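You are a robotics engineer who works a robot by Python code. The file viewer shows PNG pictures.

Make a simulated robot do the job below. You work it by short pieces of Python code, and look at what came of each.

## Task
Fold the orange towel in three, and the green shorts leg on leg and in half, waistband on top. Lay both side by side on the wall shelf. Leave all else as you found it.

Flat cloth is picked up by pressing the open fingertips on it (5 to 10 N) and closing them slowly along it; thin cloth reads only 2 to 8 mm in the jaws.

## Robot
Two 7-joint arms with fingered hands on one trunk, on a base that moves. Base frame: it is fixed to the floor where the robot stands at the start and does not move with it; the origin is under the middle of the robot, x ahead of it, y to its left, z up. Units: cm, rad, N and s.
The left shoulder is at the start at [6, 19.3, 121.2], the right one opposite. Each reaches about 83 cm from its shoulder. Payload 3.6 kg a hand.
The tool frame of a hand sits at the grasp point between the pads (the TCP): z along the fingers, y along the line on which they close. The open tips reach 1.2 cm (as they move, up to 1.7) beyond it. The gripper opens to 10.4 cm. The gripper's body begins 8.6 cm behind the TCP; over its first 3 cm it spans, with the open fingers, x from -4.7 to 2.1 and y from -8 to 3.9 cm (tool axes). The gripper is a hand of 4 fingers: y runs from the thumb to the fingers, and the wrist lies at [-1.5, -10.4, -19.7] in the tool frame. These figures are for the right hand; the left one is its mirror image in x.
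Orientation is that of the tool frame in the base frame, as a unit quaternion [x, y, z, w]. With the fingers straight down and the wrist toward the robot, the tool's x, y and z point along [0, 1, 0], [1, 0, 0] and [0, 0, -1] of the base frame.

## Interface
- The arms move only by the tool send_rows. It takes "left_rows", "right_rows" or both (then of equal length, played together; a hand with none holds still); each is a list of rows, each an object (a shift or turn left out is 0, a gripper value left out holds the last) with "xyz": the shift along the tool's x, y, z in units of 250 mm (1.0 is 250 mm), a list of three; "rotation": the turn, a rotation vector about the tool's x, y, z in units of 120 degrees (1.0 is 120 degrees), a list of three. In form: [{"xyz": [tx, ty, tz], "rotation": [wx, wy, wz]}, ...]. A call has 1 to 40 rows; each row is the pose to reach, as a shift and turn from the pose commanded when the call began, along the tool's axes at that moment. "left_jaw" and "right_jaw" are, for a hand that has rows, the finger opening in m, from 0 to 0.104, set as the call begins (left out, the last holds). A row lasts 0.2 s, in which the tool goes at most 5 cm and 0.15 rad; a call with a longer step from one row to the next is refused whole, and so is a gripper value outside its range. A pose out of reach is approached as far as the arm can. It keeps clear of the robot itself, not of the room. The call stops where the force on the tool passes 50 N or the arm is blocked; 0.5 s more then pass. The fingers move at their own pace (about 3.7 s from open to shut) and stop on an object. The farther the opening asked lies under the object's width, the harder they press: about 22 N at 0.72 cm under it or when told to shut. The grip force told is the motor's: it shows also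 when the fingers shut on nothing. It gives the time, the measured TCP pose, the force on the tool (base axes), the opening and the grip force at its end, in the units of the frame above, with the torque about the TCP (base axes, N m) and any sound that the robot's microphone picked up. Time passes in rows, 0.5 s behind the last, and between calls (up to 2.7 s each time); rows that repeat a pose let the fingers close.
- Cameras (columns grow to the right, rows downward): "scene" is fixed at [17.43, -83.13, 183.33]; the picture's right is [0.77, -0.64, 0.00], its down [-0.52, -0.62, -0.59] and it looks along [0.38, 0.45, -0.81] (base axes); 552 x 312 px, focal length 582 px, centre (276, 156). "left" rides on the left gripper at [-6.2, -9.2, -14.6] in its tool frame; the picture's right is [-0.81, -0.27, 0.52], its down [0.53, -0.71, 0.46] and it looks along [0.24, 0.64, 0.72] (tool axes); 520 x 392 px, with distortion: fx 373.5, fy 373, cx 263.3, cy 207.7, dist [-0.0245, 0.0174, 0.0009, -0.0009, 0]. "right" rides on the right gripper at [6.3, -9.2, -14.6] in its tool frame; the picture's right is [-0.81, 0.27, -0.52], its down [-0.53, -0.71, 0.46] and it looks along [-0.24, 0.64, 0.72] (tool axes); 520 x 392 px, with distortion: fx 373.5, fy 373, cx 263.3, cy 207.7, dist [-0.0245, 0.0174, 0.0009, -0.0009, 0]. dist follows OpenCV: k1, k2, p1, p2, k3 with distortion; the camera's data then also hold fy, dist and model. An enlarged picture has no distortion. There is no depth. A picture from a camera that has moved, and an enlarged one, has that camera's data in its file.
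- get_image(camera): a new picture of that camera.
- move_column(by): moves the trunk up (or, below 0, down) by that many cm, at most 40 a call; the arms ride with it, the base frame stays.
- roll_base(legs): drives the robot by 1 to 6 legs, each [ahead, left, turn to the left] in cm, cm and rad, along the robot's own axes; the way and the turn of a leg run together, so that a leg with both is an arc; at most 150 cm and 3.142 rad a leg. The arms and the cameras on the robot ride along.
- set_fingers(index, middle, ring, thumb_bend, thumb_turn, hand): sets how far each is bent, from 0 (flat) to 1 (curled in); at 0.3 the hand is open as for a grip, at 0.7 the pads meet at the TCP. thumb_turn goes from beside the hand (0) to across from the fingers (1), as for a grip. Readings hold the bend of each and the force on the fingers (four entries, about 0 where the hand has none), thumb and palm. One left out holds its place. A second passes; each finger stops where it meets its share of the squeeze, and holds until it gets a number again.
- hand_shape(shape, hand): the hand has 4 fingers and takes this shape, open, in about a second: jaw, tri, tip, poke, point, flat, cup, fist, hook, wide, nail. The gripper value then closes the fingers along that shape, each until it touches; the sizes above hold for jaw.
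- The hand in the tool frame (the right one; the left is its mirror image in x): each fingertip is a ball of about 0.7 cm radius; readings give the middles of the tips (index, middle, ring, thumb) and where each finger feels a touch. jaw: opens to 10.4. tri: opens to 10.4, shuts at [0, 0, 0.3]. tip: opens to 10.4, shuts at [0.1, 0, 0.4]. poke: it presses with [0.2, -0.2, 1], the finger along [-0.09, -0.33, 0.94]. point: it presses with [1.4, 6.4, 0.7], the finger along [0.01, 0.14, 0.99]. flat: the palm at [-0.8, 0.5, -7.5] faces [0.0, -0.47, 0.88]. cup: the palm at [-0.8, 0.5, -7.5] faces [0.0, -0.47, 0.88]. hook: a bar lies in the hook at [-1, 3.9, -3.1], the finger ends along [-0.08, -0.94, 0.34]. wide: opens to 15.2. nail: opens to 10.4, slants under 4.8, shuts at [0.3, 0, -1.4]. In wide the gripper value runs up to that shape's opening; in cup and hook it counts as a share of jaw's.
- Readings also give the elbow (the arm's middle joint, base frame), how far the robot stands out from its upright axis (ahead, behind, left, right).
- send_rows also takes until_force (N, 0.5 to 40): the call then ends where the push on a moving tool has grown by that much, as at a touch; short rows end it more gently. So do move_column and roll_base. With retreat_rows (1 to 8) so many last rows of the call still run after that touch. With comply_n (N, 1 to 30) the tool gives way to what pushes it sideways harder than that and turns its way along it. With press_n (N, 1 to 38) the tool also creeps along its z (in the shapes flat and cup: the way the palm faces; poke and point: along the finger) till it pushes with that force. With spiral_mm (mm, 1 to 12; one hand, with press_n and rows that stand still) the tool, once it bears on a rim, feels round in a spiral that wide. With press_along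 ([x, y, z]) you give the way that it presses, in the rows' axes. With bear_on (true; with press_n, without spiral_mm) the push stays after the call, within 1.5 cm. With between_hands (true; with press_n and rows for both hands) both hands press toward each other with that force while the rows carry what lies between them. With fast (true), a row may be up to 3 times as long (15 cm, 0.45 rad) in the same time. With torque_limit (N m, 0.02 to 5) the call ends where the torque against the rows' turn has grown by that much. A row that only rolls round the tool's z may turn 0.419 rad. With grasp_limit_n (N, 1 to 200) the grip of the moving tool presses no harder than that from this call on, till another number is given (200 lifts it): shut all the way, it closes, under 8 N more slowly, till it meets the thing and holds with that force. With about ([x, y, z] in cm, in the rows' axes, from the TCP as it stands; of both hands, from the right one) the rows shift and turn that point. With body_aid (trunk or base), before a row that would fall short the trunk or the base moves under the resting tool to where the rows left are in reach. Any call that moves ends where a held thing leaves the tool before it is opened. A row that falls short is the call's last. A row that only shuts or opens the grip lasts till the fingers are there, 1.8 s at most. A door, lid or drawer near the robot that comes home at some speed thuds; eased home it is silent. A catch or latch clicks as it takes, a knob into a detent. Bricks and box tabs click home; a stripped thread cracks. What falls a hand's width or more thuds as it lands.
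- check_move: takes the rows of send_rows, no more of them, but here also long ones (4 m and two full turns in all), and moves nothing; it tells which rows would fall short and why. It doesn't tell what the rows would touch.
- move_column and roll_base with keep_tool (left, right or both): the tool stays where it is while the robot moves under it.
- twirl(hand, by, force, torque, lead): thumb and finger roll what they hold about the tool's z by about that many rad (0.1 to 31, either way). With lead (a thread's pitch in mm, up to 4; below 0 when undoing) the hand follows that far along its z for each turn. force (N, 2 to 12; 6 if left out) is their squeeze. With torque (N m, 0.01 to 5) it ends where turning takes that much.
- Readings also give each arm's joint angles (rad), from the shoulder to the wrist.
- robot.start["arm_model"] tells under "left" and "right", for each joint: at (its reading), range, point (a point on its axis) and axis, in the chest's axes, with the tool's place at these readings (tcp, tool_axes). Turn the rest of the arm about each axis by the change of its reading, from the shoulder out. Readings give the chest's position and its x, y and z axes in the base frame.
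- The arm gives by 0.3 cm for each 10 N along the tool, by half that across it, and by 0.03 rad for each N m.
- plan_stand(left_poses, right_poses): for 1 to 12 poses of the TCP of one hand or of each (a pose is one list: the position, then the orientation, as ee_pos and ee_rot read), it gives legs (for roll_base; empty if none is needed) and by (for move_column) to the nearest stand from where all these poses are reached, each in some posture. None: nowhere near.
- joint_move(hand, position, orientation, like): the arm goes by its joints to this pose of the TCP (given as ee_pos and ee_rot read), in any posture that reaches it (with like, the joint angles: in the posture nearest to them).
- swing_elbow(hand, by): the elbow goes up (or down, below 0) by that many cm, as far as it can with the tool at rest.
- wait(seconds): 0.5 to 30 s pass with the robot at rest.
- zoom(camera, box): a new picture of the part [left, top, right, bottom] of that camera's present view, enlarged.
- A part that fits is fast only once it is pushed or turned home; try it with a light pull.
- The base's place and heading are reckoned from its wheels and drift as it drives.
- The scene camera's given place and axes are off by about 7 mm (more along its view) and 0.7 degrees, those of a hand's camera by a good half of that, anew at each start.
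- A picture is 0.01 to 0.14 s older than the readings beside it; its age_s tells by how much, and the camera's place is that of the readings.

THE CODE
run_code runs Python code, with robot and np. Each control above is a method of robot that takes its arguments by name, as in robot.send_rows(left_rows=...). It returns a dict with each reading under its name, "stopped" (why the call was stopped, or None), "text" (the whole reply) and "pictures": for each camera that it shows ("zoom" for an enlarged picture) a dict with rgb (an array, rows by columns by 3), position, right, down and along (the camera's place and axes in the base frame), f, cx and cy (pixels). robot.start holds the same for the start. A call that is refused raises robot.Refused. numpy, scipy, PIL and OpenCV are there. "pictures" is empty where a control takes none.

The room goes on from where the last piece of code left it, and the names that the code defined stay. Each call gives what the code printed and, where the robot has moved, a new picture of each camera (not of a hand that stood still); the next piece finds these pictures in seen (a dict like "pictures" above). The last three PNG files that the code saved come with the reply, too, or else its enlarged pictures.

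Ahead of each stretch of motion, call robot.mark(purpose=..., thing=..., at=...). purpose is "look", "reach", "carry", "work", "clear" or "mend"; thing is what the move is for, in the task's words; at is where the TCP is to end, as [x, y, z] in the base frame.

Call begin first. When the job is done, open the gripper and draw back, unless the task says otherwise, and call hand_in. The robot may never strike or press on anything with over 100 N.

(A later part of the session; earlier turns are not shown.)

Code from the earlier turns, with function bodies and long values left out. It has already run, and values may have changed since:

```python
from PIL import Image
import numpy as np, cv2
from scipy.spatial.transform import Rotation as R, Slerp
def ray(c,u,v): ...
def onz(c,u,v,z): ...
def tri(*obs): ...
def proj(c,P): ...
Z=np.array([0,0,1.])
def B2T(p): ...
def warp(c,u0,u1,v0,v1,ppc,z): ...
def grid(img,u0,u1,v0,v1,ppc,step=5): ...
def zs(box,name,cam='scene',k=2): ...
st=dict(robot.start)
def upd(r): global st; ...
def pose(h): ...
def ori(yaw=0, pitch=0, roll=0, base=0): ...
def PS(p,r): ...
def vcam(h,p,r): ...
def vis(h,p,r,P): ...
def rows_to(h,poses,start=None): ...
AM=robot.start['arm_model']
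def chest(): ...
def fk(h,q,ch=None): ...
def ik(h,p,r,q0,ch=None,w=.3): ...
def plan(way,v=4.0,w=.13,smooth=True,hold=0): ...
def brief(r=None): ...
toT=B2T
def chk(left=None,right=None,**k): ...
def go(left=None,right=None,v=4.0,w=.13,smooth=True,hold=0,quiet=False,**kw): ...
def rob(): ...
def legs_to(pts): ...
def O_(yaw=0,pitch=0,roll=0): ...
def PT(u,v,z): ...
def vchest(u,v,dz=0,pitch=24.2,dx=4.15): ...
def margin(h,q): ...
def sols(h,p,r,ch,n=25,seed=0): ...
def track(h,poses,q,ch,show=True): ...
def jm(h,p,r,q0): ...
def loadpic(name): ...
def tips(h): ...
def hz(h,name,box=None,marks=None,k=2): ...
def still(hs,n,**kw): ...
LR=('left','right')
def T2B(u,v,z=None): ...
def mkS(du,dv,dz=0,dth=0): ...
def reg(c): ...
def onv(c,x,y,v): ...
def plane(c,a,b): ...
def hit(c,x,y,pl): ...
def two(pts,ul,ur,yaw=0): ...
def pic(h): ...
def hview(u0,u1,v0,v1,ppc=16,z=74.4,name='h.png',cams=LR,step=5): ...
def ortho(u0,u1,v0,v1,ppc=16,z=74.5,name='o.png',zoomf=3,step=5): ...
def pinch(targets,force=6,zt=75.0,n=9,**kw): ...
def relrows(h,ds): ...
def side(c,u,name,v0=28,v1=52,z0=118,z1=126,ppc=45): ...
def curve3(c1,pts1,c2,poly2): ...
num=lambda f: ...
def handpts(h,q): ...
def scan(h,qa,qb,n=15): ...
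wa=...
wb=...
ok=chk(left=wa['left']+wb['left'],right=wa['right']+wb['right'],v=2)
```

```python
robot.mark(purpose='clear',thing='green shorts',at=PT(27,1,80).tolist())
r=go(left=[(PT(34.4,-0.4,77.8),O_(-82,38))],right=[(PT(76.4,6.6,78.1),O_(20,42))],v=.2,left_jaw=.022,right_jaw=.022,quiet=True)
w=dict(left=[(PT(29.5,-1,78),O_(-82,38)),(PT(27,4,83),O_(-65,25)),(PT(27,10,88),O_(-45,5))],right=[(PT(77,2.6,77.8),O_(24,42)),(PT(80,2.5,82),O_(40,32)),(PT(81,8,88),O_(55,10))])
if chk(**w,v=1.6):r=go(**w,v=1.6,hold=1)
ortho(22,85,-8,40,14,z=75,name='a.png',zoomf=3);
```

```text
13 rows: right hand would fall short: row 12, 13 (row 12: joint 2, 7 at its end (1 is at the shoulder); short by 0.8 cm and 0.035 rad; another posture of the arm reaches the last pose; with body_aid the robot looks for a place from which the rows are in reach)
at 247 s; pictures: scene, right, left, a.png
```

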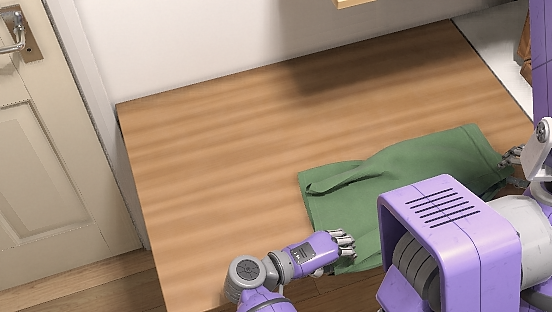

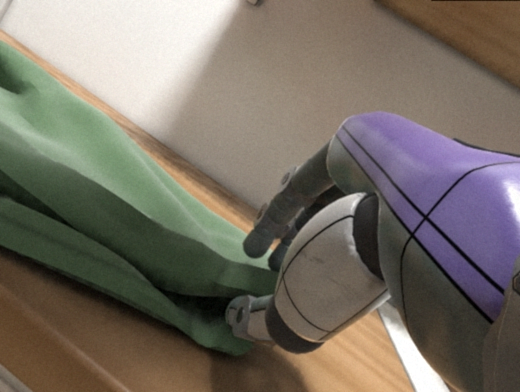

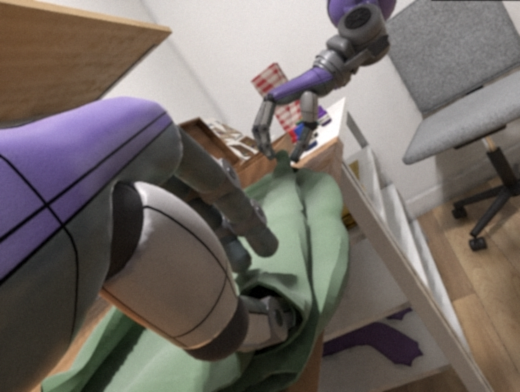

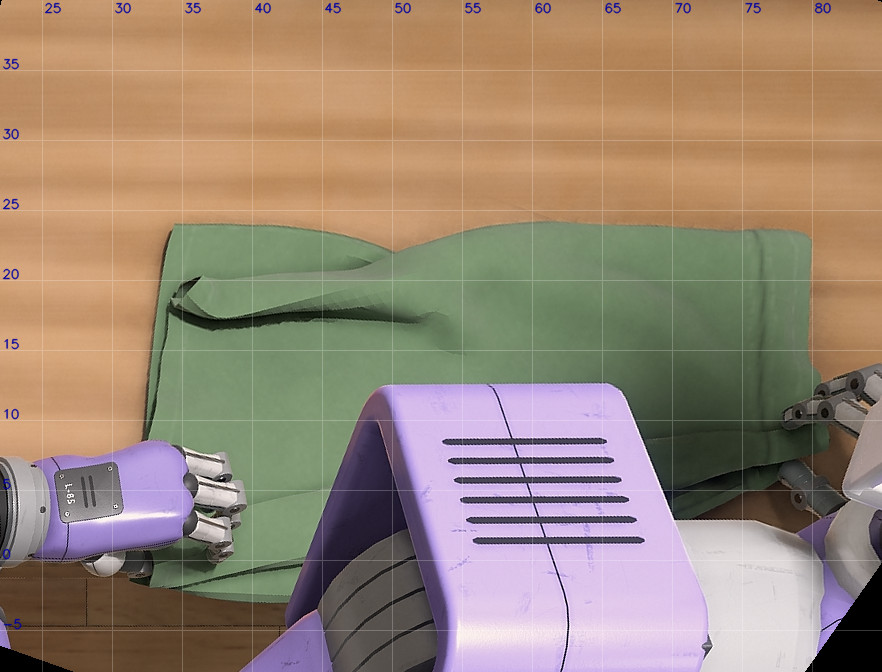

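```python
w=dict(left=[(PT(29.5,-1,78),O_(-82,38)),(PT(28,4,83),O_(-60,28)),(PT(31,9,85),O_(-30,18))],right=[(PT(77,2.6,77.8),O_(20,42)),(PT(78,3.5,81.5),O_(18,35)),(PT(78,8,85),O_(15,20))])
if chk(**w,v=1.6):r=go(**w,v=1.6,hold=1)
hview(25,85,-8,35,10,z=75.5,name='a.png');zs([0,60,300,380],'b.png','right');zs([240,40,520,340],'c.png','left');
```

```text
12 rows: right hand would fall short: row 9, 10, 11, 12 (row 9: joint 4 at its end (1 is at the shoulder); short by 0.4 cm and 0.017 rad; the last pose is in reach with the trunk moved by 5.0 cm; with body_aid the robot looks for a place from which the rows are in reach)
at 247 s; pictures: scene, a.png, b.png, c.png
```

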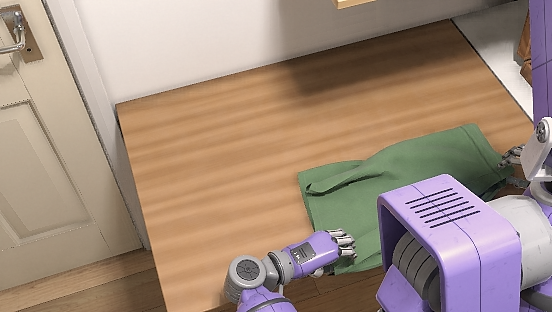

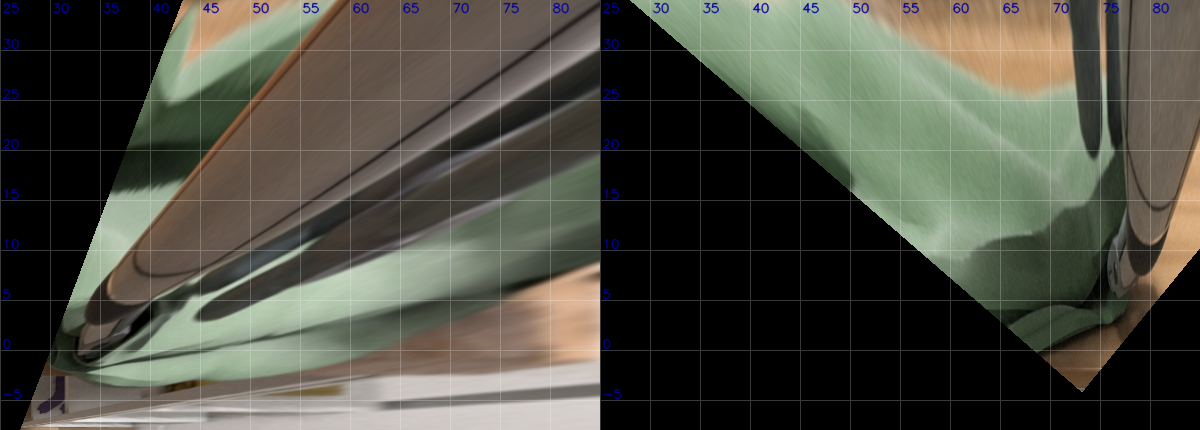

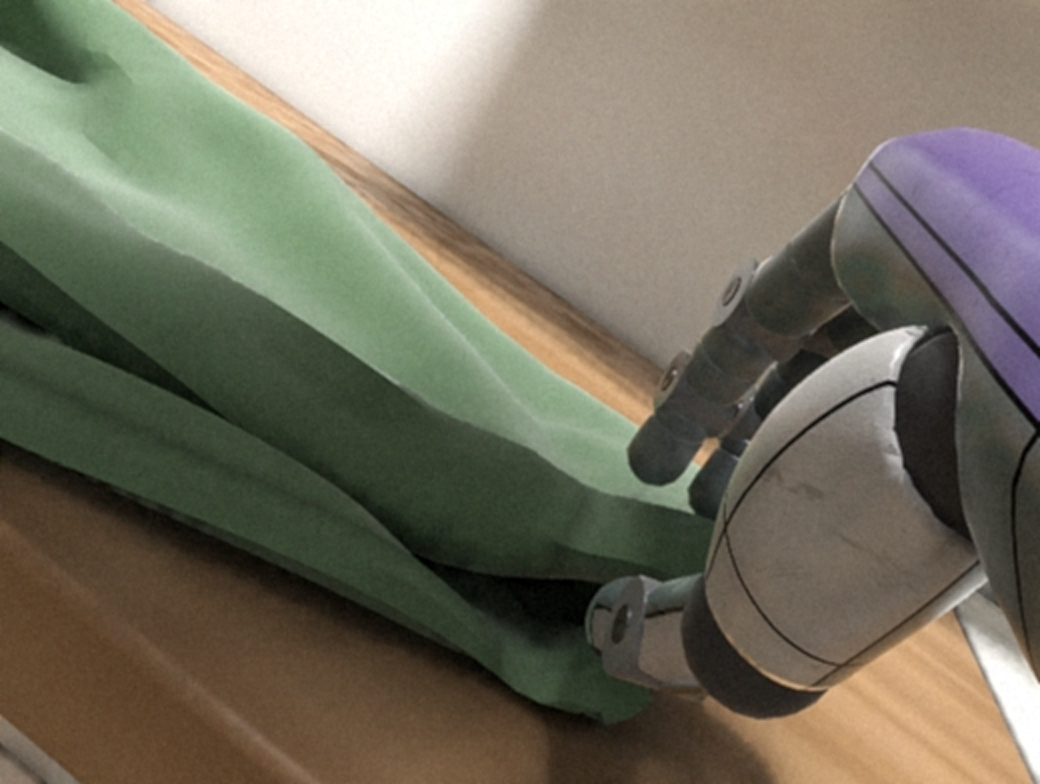

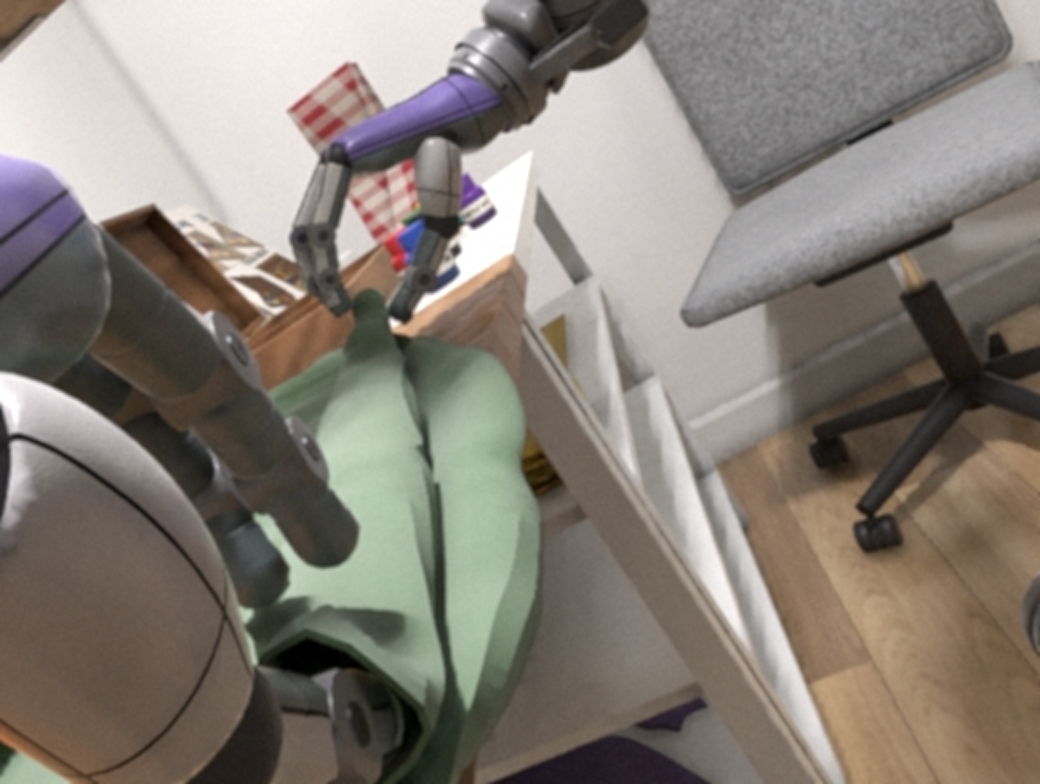

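```python
w=dict(left=[(PT(29.5,-1,78),O_(-82,38)),(PT(28,6,81),O_(-55,24))],right=[(PT(77,2.6,77.8),O_(20,42)),(PT(78,6.5,80.5),O_(18,30))])
if chk(**w,v=1.4):
    r=go(**w,v=1.4)
    r=upd(robot.move_column(by=7))
    r=upd(robot.roll_base(legs=legs_to([(55.2,-36,90)])));brief(r);print(rob())
hview(25,85,-8,35,10,z=75.5,name='a.png');ortho(22,85,-8,40,14,z=75,name='b.png',zoomf=3);
```

```text
10 rows: every row is in reach
t 249.4 stopped: None
left T [27.99  6.03 81.06] F [-0.1, 0.6, 0.4] gap 2.32 grip 0.0 q [-0.01  0.61  0.53  2.11  1.69 -1.21 -1.11] elb [ 16.7  -31.29  91.4 ]
right T [77.97  6.49 80.53] F [-0.3, -0.3, 0.6] gap 2.32 grip 0.0 q [ 0.2   1.57 -0.82  2.44 -1.04 -0.82  2.06] elb [105.42 -19.8  111.2 ]
t 252.3 stopped: None
left T [28.04 -1.5  87.98] F [0.3, 0.3, 0.3] gap 2.32 grip 0.1 q [-0.08  0.65  0.48  2.07  1.7  -1.16 -1.11] elb [ 15.75 -39.11  99.  ]
right T [78.04 -0.94 87.44] F [-0.2, 0.1, 0.5] gap 2.32 grip 0.0 q [ 0.08  1.53 -0.74  2.41 -0.99 -0.77  2.02] elb [105.4  -28.97 117.3 ]
(np.float64(55.07), np.float64(-35.91), np.float64(1.5743018381548488))
at 252 s; pictures: scene, right, left, a.png, b.png
```

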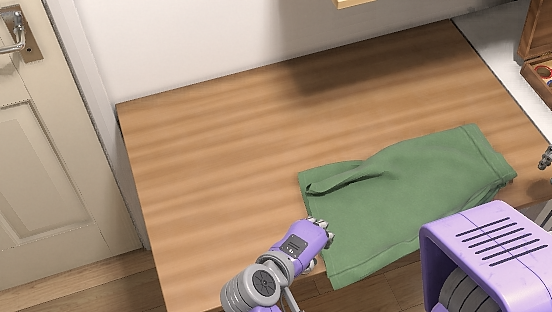

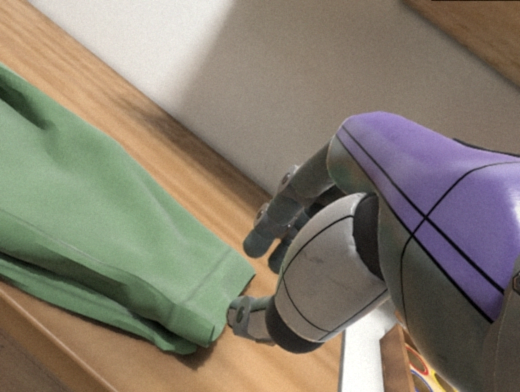

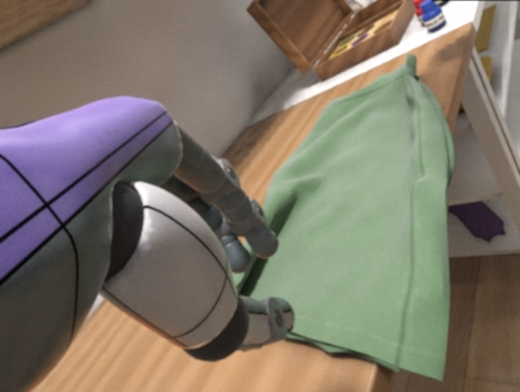

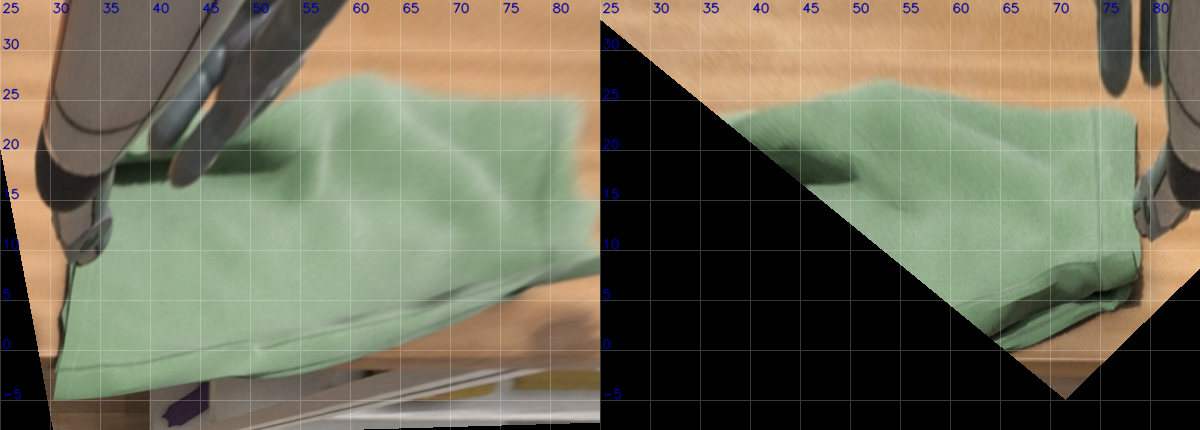

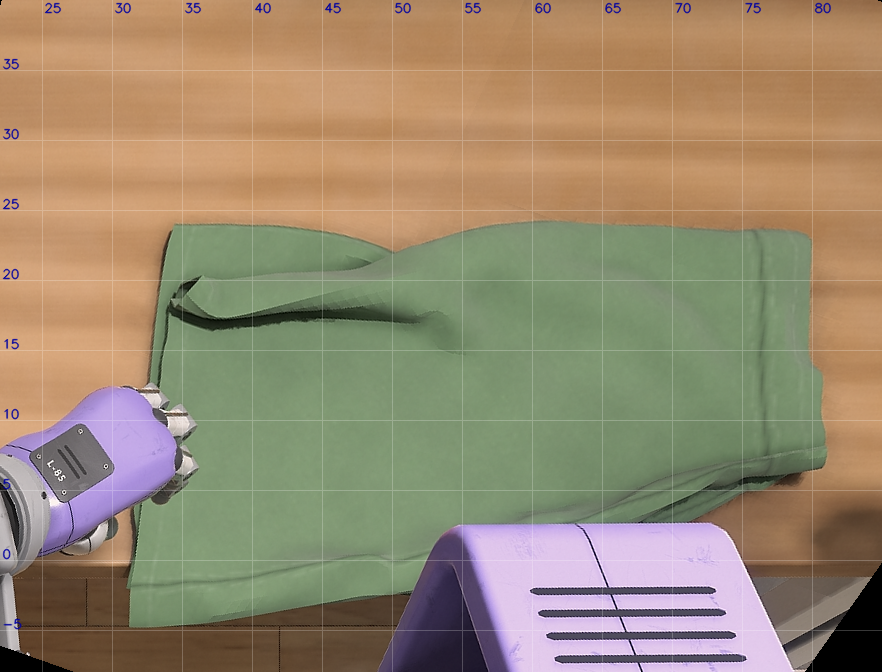

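```python
robot.mark(purpose='reach',thing='green shorts, rolled inner hem corner',at=PT(29,17.5,81).tolist())
w=dict(left=[(PT(29,17.5,81),O_(-58,32))])
if chk(**w,v=2.2):r=go(**w,v=2.2,hold=1,left_jaw=.036)
print(tips('left'));sa=zs([240,200,440,360],'a.png','left');sb=reg(zs([292,160,384,212],'b.png'));
```

```text
10 rows: every row is in reach
t 254.9 stopped: None
left T [29.   17.41 80.99] F [0.2, 0.5, 0.5] gap 3.68 grip 0.1 q [ 0.73  0.54  0.02  1.14  1.71 -1.24 -1.51] elb [ 19.72 -18.98  96.5 ]
right T [78.04 -1.02 87.47] F [-0.2, -0.1, 0.5] gap 2.32 grip 0.1 q [ 0.08  1.53 -0.74  2.41 -0.99 -0.77  2.02] elb [105.4  -28.97 117.3 ]
[[31.27 18.14 81.98]
 [30.32 19.51 82.09]
 [29.39 20.98 82.21]
 [27.25 16.29 79.34]]
at 255 s; pictures: scene, left, a.png, b.png
```

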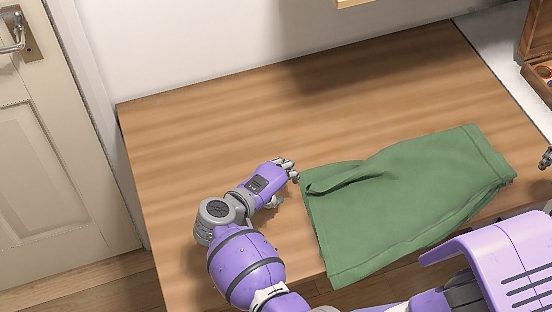

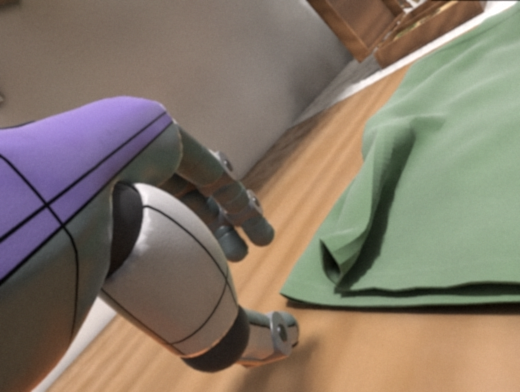

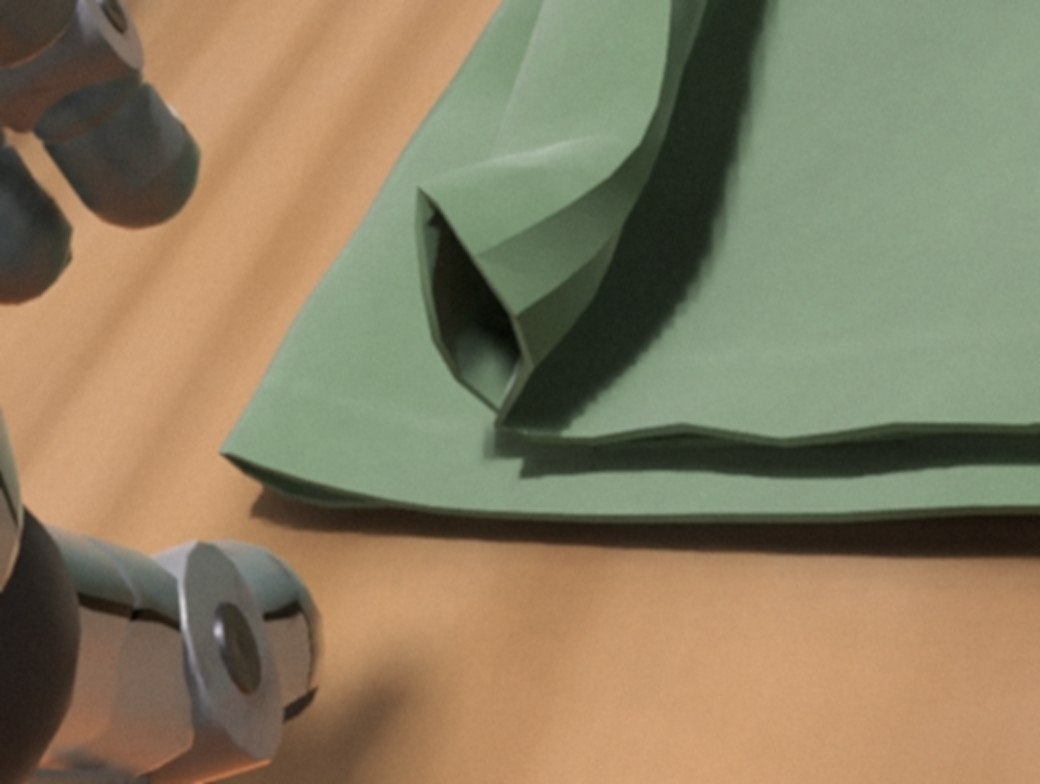

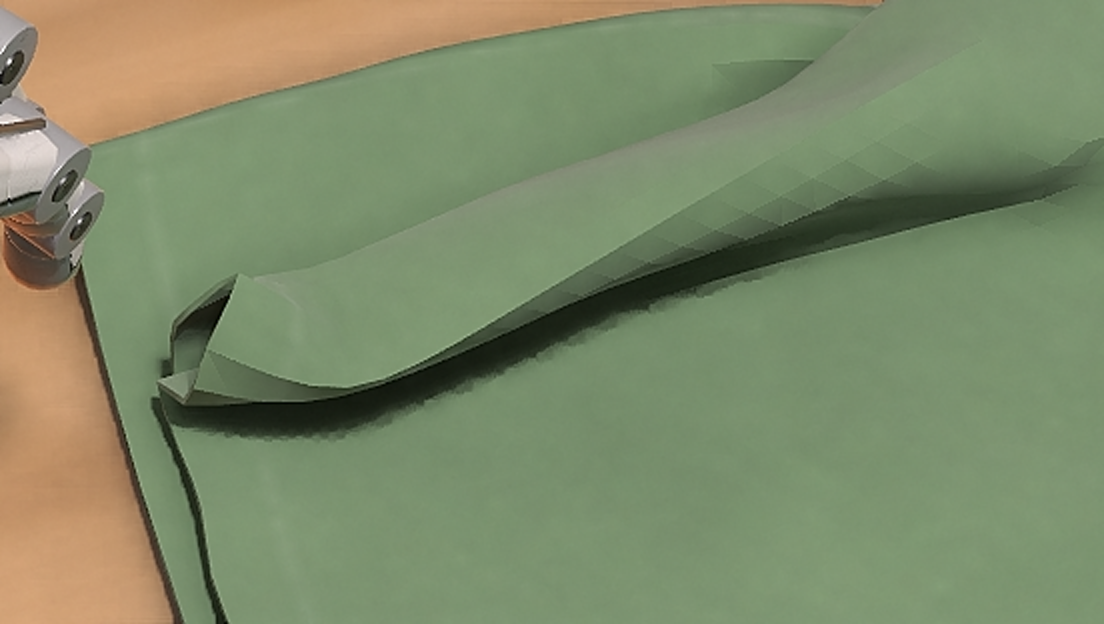

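```python
for nm,a,b in[('tip',(420,188),(240,275)),('base',(498,415),(160,382)),('bulge',(530,365),(190,395)),('low corner',(222,453),(88,150))]:
    X,e=tri((sa,a[0]/2,a[1]/2),(sb,b[0]/2,b[1]/2));print(nm,toT(X),e)
print(curve3(sa,[(640,150),(665,80)],sb,[(210,350),(280,375),(340,388),(400,375),(480,330)]))
```

```text
tip [35.43 18.39 78.4 ] [0.13, 0.13]
base [33.97 18.28 75.7 ] [0.12, 0.12]
bulge [34.25 17.53 76.2 ] [0.12, 0.12]
low corner [34.55 23.93 75.3 ] [0.27, 0.27]
[(array([36.33, 15.95, 77.6 ]), 0.0), (array([37.  , 15.56, 78.1 ]), 0.0)]
at 255 s; pictures: none, as the robot has not moved
```

```python
robot.mark(purpose='reach',thing='green shorts, rolled inner hem corner',at=PT(37,17,77.1).tolist())
w=dict(left=[(PT(35.5,17,82.5),O_(-22,12)),(PT(37,17,80.5),O_(-8,2)),(PT(37,17,77.1),O_(-5,0))])
if chk(**w,v=1.5,w=.12):
    r=go(**w,v=1.5,w=.12,hold=1,left_jaw=.058)
    zs([200,170,440,392],'a.png','left')
    r=still(['left'],12,left_jaw=0);brief(r)
    robot.mark(purpose='work',thing='green shorts: lay the inner leg edge flat',at=PT(36.6,22,76.6).tolist())
    r=go(left=[(PT(36.8,19.7,77.9),O_(-5,-6)),(PT(36.5,22,76.7),O_(-5,-14))],v=.8,hold=1)
    zs([200,170,440,392],'b.png','left');ortho(22,85,-8,40,14,z=75,name='c.png',zoomf=3);
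```

```text
11 rows: every row is in reach
t 257.6 stopped: None
left T [37.   17.   77.12] F [0.1, -0.3, -0.1] gap 5.68 grip 0.0 q [ 0.61  0.24 -0.2   1.7   0.19 -1.2   0.15] elb [ 28.87 -21.25  91.8 ]
right T [78.04 -1.01 87.47] F [-0.3, -0.1, 0.4] gap 2.32 grip 0.0 q [ 0.08  1.53 -0.74  2.41 -0.99 -0.77  2.02] elb [105.4  -28.97 117.3 ]
t 262.9 stopped: None
left T [36.99 17.02 77.14] F [0.3, 0.0, -0.3] gap 0.0 grip 22.0 q [ 0.61  0.24 -0.2   1.7   0.19 -1.2   0.15] elb [ 28.87 -21.25  91.8 ]
right T [78.04 -1.   87.47] F [-0.3, 0.0, 0.5] gap 2.32 grip 0.1 q [ 0.08  1.53 -0.74  2.41 -0.99 -0.77  2.02] elb [105.4  -28.97 117.3 ]
t 264.7 stopped: None
left T [36.44 22.01 76.6 ] F [0.0, -1.0, -0.3] gap 0.0 grip 22.0 q [ 0.97  0.22 -0.29  1.25  0.3  -1.34  0.12] elb [ 29.66 -11.57  96.5 ]
right T [78.05 -0.99 87.46] F [-0.2, 0.1, 0.5] gap 2.32 grip 0.0 q [ 0.08  1.52 -0.74  2.41 -0.99 -0.76  2.02] elb [105.4  -28.97 117.3 ]
at 265 s; pictures: scene, left, a.png, b.png, c.png
```

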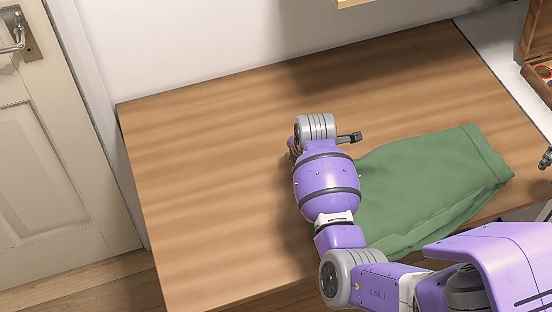

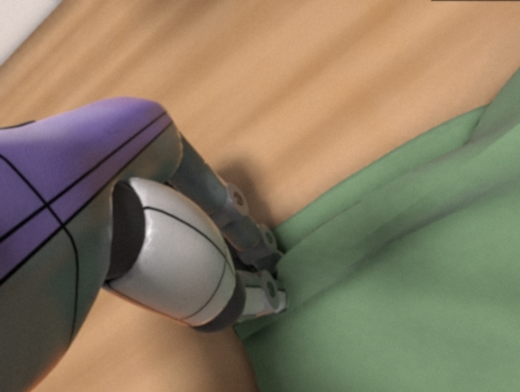

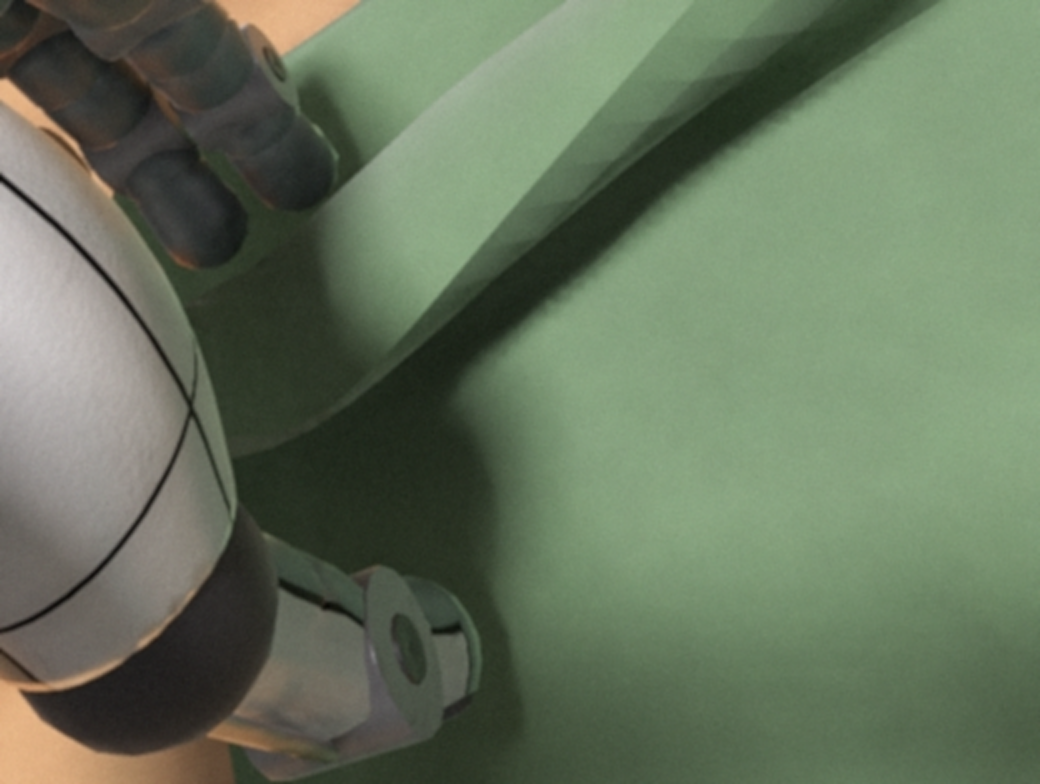

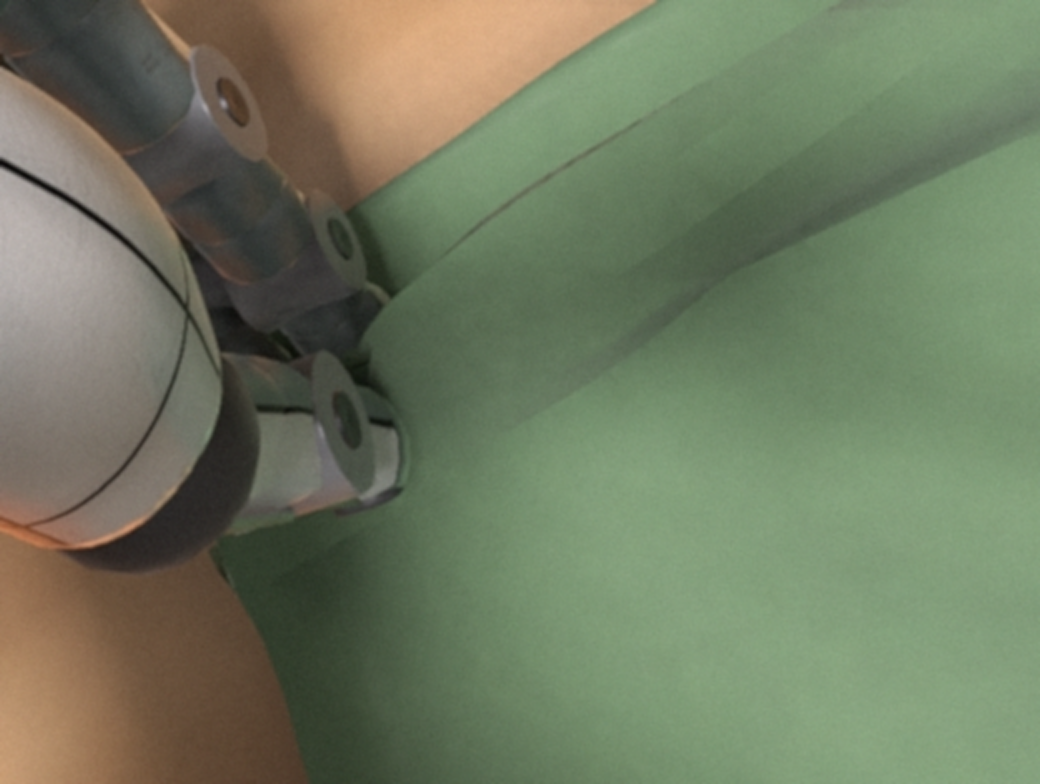

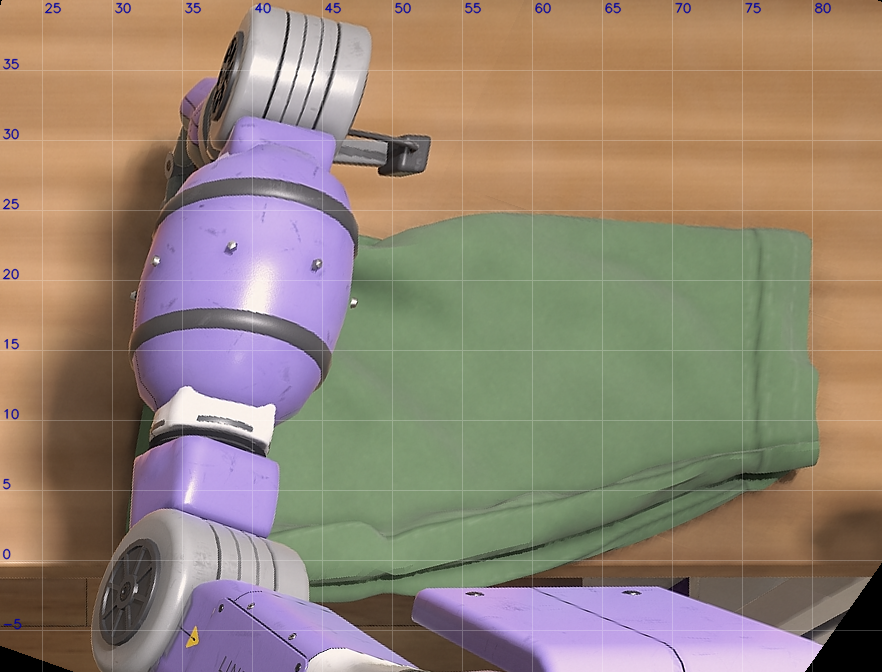

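```python
print(pose('left'),pose('right'))
print(rob())
ortho(15,105,-15,45,8,name='o.png')
```

```text
(array([ 68.91, -29.66,  76.6 ]), Rotation.from_matrix(array([[-0.90528722,  0.41199218, -0.10352532],
                            [ 0.42479077,  0.87636633, -0.22701291],
                            [-0.00280144, -0.24948849, -0.96837371]]))) (array([ 99.95, -65.66,  87.46]), Rotation.from_matrix(array([[-9.99227390e-01,  3.40969025e-02,  1.95454213e-02],
                            [ 3.93010085e-02,  8.63970673e-01,  5.02006083e-01],
                            [ 2.30181613e-04,  5.02386383e-01, -8.64643203e-01]])))
(np.float64(55.07), np.float64(-35.94), np.float64(1.5743018381548488))
at 265 s; pictures: o.png
```

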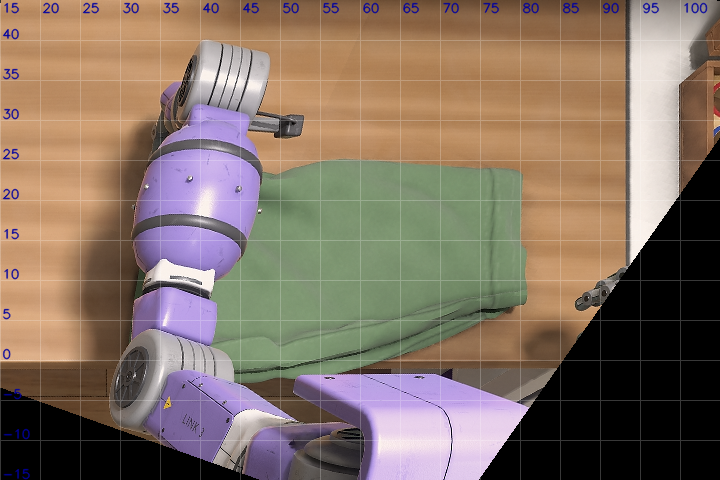

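```python
for h in LR:
    c=pic(h);Image.fromarray(cv2.resize(c['rgb'],None,fx=2,fy=2,interpolation=cv2.INTER_CUBIC)).save(h+'.png')
c=pic('scene');Image.fromarray(cv2.resize(c['rgb'],None,fx=2,fy=2,interpolation=cv2.INTER_CUBIC)).save('s.png')
print(tips('left'));brief()
```

```text
[[37.11 22.19 76.01]
 [35.39 22.46 76.01]
 [33.62 22.21 76.61]
 [36.32 21.   76.42]]
t 264.7 stopped: None
left T [36.44 22.01 76.6 ] F [0.0, -1.0, -0.3] gap 0.0 grip 22.0 q [ 0.97  0.22 -0.29  1.25  0.3  -1.34  0.12] elb [ 29.66 -11.57  96.5 ]
right T [78.05 -0.99 87.46] F [-0.2, 0.1, 0.5] gap 2.32 grip 0.0 q [ 0.08  1.52 -0.74  2.41 -0.99 -0.76  2.02] elb [105.4  -28.97 117.3 ]
at 265 s; pictures: left.png, right.png, s.png
```

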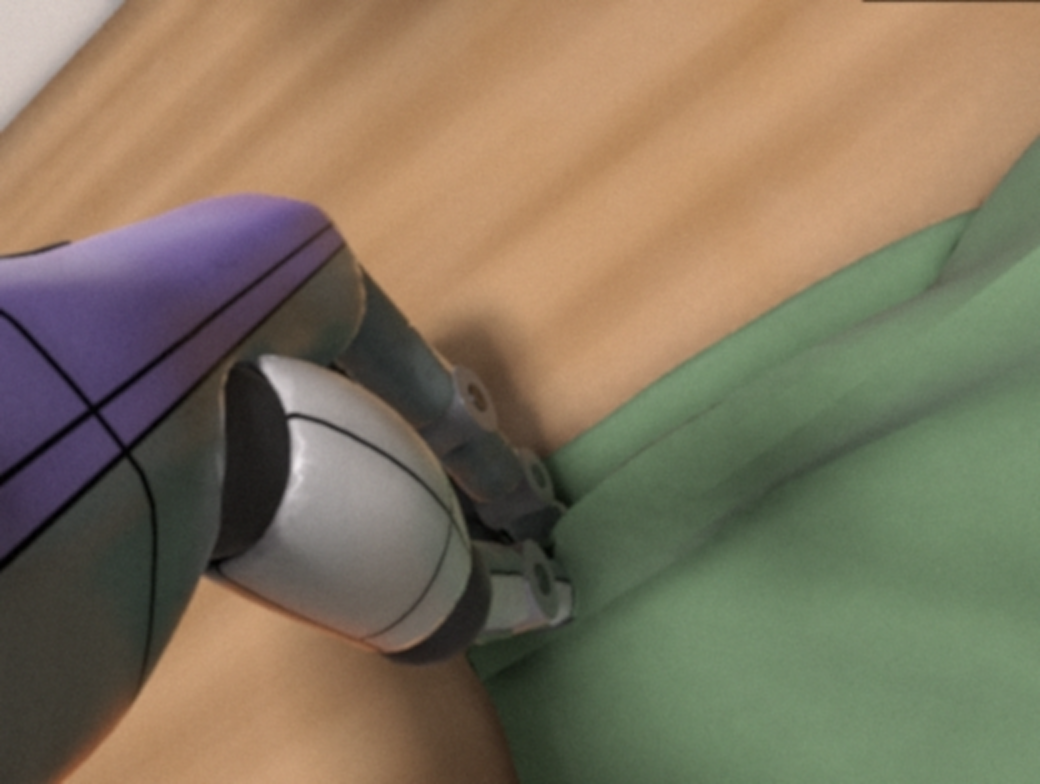

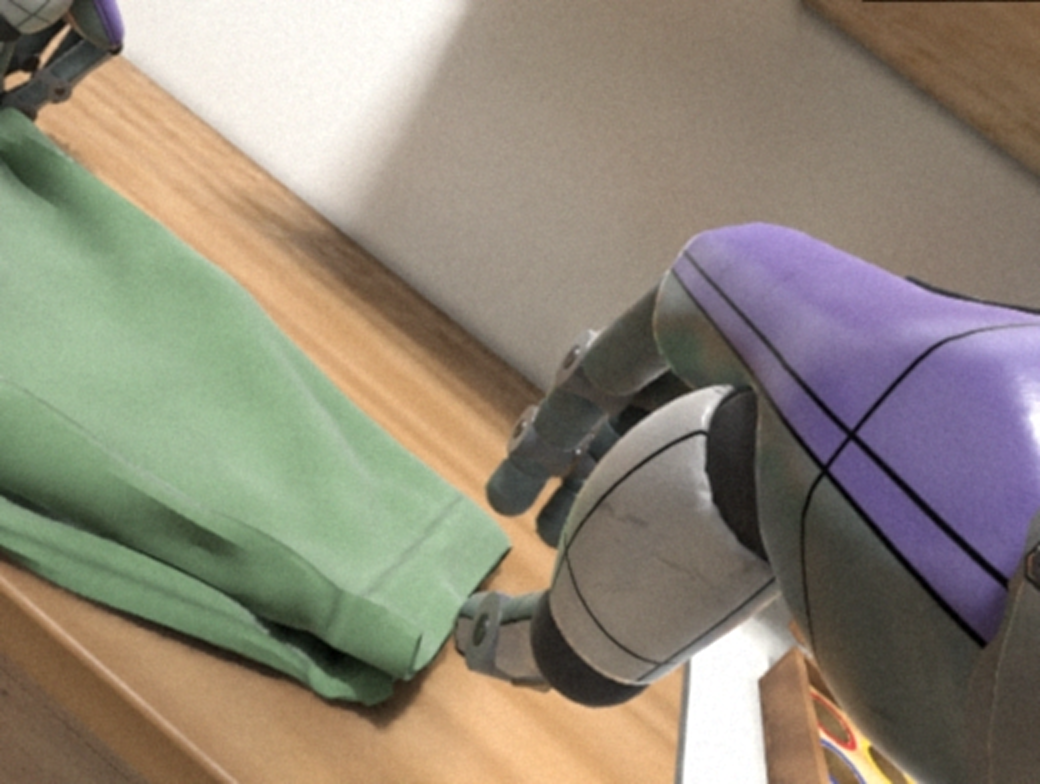

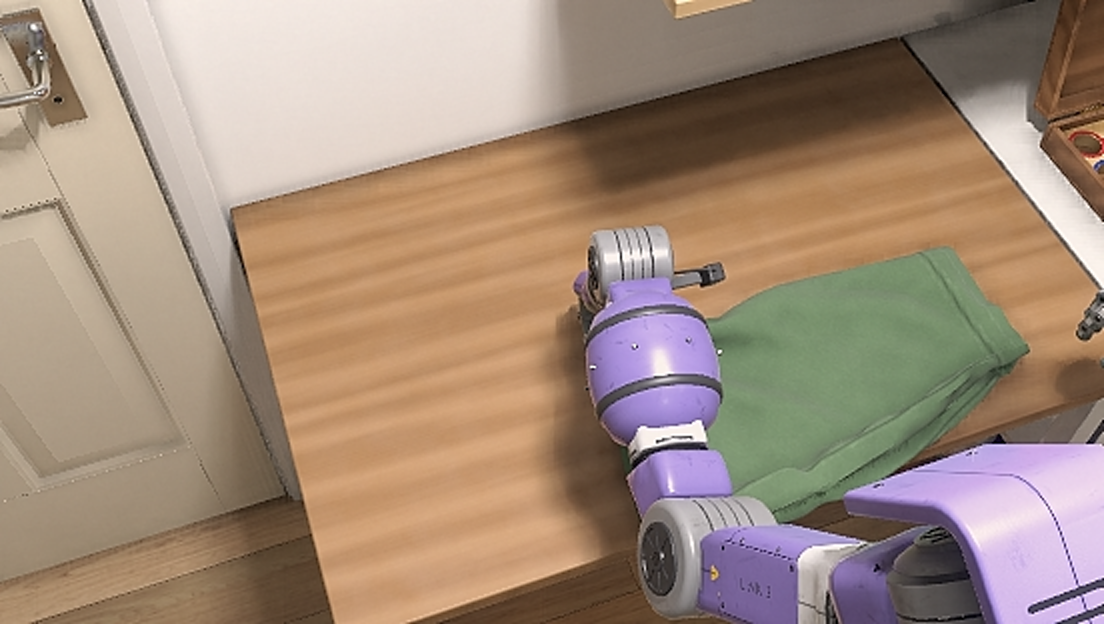

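```python
robot.mark(purpose='clear',thing='green shorts',at=PT(40,20,86).tolist())
r=go(left=[(PT(36.4,21.9,76.7),O_(-5,-14))],hold=4,left_jaw=0.03,quiet=True)
r=go(left=[(PT(36.4,22.3,80),O_(-6,-10)),(PT(42,19,88),O_(-30,0))],v=3.5)
hview(20,90,-12,35,10,name='h.png')
ortho(20,95,-12,35,10,name='o.png')
```

```text
t 267.6 stopped: None
left T [42.   18.95 88.01] F [0.1, 0.0, -0.4] gap 2.96 grip 0.0 q [ 0.88  0.32 -0.29  1.76  0.56 -1.46 -0.12] elb [ 26.9  -14.19  95.6 ]
right T [78.03 -0.99 87.46] F [-0.2, 0.1, 0.4] gap 2.32 grip 0.0 q [ 0.08  1.53 -0.74  2.41 -0.99 -0.76  2.02] elb [105.4  -28.97 117.3 ]
at 268 s; pictures: scene, left, h.png, o.png
```

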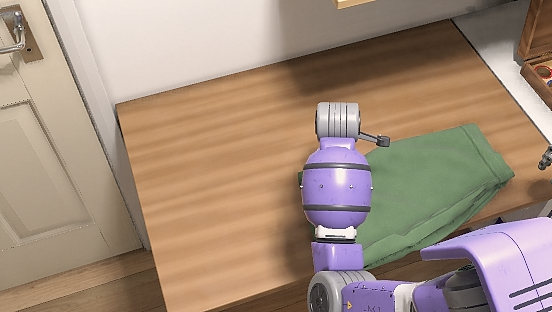

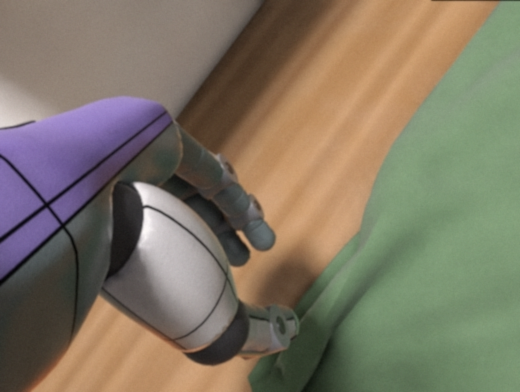

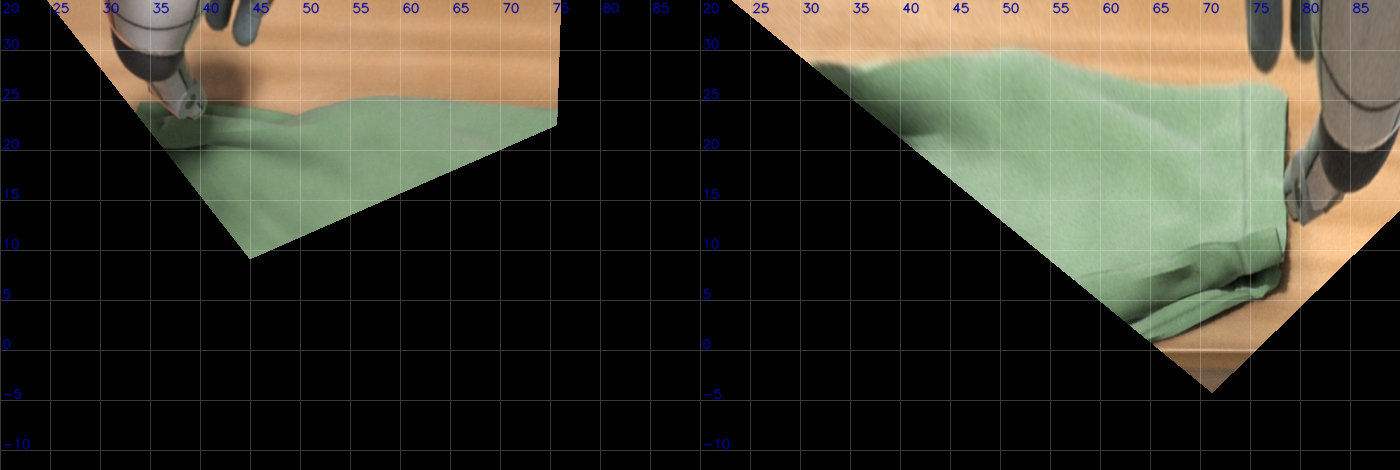

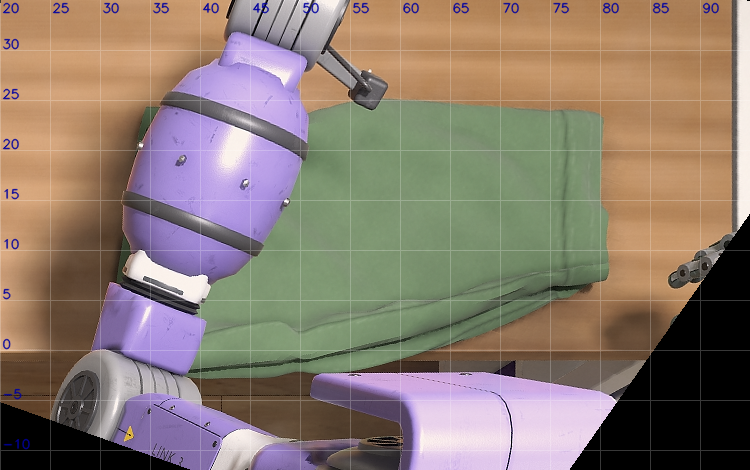

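```python
def chest_at(u,v,hd,dz=0):
    p,A=chest();u0,v0,h0=rob();Rz=R.from_euler('z',np.radians(hd)-h0)
    b0=PT(u0,v0,0);b1=PT(u,v,0)
    return b1+Rz.apply(p-b0)+dz*Z,Rz.as_matrix()@A
print(toT(chest()[0]),chest()[1].round(2))
print({k:v for k,v in st.items() if 'stand' in k or 'out' in k})
print(np.round(AM['left']['range'],2));print(np.round(AM['right']['range'],2))
ql=np.array(st['left_joint angles'])
for stand in[(62,-31,90),(60,-29,85),(58,-29,80),(64,-28,90)]:
    print(stand)
    ch=chest_at(*stand)
    poses=[(PT(60,18,88),O_(-60,0)),(PT(79,15,82),O_(-88,-10)),(PT(79,15,75.5),O_(-88,-10)),(PT(72,15,86),O_(-88,0)),(PT(57,15,93),O_(-88,10)),(PT(42,15,88),O_(-88,20)),(PT(35,15,78),O_(-88,25)),(PT(31,15,78),O_(-88,25))]
    track('left',poses,ql,ch)
zs([400,100,552,215],'z1.png')
hz('right','z2.png',box=[100,200,300,370])
```

```text
[ 55.04 -31.7  122.  ] [[ 0.32 -0.94  0.14]
 [ 0.86  0.35  0.38]
 [-0.41 -0.    0.91]]
{'stands out': [61.0, 26.0, 35.0, 57.0], "right joints allow a turn about the tool's z of": [0.349, -2.269], "left joints allow a turn about the tool's z of": [2.094, -2.269]}
[[-1.15  2.97]
 [-0.4   2.57]
 [-2.57  2.57]
 [ 0.03  2.51]
 [-2.86  2.86]
 [-2.01  2.01]
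 [-3.    3.  ]]
[[-1.15  2.97]
 [-0.4   2.57]
 [-2.57  2.57]
 [ 0.03  2.51]
 [-2.86  2.86]
 [-2.01  2.01]
 [-3.    3.  ]]
(62, -31, 90)
   [60. 18. 88.] e0.0 [ 0.9   0.24 -0.47  1.8   0.74 -1.51 -0.39] m0.49 elb [37. -8. 95.]
   [79. 15. 82.] e0.0 [ 1.13 -0.22 -0.79  1.15  0.66 -1.42 -0.69] m0.19 elb [ 52.  -4. 100.]
   [79.  15.  75.5] e0.0 [ 1.09 -0.24 -0.8   0.94  0.66 -1.24 -0.8 ] m0.16 elb [52. -5. 99.]
   [72. 15. 86.] e0.0 [ 1.02  0.01 -0.65  1.51  0.84 -1.51 -0.73] m0.41 elb [44. -5. 97.]
   [57. 15. 93.] e0.0 [ 0.94  0.3  -0.29  1.79  1.22 -1.69 -0.84] m0.32 elb [34. -8. 96.]
   [42. 15. 88.] e0.0 [ 0.79  0.48  0.03  1.5   1.48 -1.76 -1.31] m0.25 elb [ 28. -12.  96.]
   [35. 15. 78.] e0.0 [ 0.87  0.52  0.02  0.9   1.49 -1.76 -1.83] m0.25 elb [ 27. -10.  98.]
   [31. 15. 78.] e0.0 [ 0.97  0.57  0.    0.69  1.48 -1.81 -1.96] m0.20 elb [ 26.  -8. 100.]
(60, -29, 85)
   [60. 18. 88.] e0.0 [ 0.82  0.3  -0.44  1.94  0.71 -1.52 -0.29] m0.48 elb [35. -6. 94.]
   [79. 15. 82.] e0.0 [ 1.07 -0.15 -0.78  1.28  0.63 -1.45 -0.59] m0.25 elb [50. -2. 98.]
   [79.  15.  75.5] e0.0 [ 1.03 -0.17 -0.81  1.1   0.62 -1.27 -0.69] m0.23 elb [50. -3. 97.]
   [72. 15. 86.] e0.0 [ 0.96  0.07 -0.64  1.64  0.81 -1.51 -0.63] m0.47 elb [42. -3. 96.]
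   [57. 15. 93.] e0.0 [ 0.83  0.37 -0.24  1.94  1.22 -1.66 -0.75] m0.34 elb [32. -6. 95.]
   [42. 15. 88.] e0.0 [ 0.61  0.51  0.15  1.69  1.51 -1.73 -1.24] m0.28 elb [ 26. -12.  95.]
   [35. 15. 78.] e0.0 [ 0.63  0.54  0.17  1.17  1.54 -1.74 -1.73] m0.27 elb [ 26. -11.  96.]
   [31. 15. 78.] e0.0 [ 0.68  0.6   0.18  1.02  1.55 -1.79 -1.83] m0.22 elb [ 24. -10.  97.]
(58, -29, 80)
   [60. 18. 88.] e0.0 [ 0.78  0.33 -0.4   1.99  0.68 -1.52 -0.23] m0.48 elb [34. -5. 94.]
   [79. 15. 82.] e0.0 [ 1.07 -0.12 -0.75  1.3   0.61 -1.45 -0.55] m0.28 elb [49. -1. 98.]
   [79.  15.  75.5] e0.0 [ 1.02 -0.13 -0.77  1.12  0.6  -1.27 -0.64] m0.27 elb [50. -2. 97.]
   [72. 15. 86.] e0.0 [ 0.94  0.1  -0.6   1.68  0.79 -1.5  -0.59] m0.50 elb [42. -2. 95.]
   [57. 15. 93.] e0.0 [ 0.78  0.4  -0.19  2.    1.2  -1.65 -0.7 ] m0.36 elb [31. -5. 95.]
   [42. 15. 88.] e0.0 [ 0.51  0.51  0.25  1.77  1.51 -1.71 -1.2 ] m0.30 elb [ 25. -12.  95.]
   [35. 15. 78.] e0.0 [ 0.5   0.53  0.3   1.28  1.55 -1.72 -1.69] m0.29 elb [ 25. -12.  95.]
   [31. 15. 78.] e0.0 [ 0.53  0.59  0.32  1.15  1.57 -1.77 -1.77] m0.24 elb [ 23. -11.  96.]
(64, -28, 90)
   [60. 18. 88.] e0.0 [ 0.82  0.31 -0.44  1.94  0.77 -1.53 -0.36] m0.47 elb [36. -8. 94.]
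   [79. 15. 82.] e0.0 [ 1.04 -0.13 -0.82  1.37  0.66 -1.49 -0.62] m0.28 elb [51. -3. 97.]
   [79.  15.  75.5] e0.0 [ 0.99 -0.13 -0.85  1.2   0.64 -1.31 -0.72] m0.27 elb [51. -4. 96.]
   [72. 15. 86.] e0.0 [ 0.95  0.09 -0.66  1.69  0.86 -1.54 -0.67] m0.47 elb [44. -4. 95.]
   [57. 15. 93.] e0.0 [ 0.85  0.38 -0.26  1.91  1.28 -1.69 -0.81] m0.32 elb [34. -7. 96.]
   [42. 15. 88.] e0.0 [ 0.68  0.54  0.08  1.59  1.55 -1.76 -1.31] m0.24 elb [ 28. -12.  96.]
   [35. 15. 78.] e0.0 [ 0.76  0.56  0.07  1.01  1.54 -1.78 -1.82] m0.23 elb [ 28. -10.  97.]
   [31. 15. 78.] e0.0 [ 0.85  0.62  0.05  0.81  1.53 -1.83 -1.95] m0.17 elb [27. -9. 99.]
at 268 s; pictures: z1.png, z2.png
```

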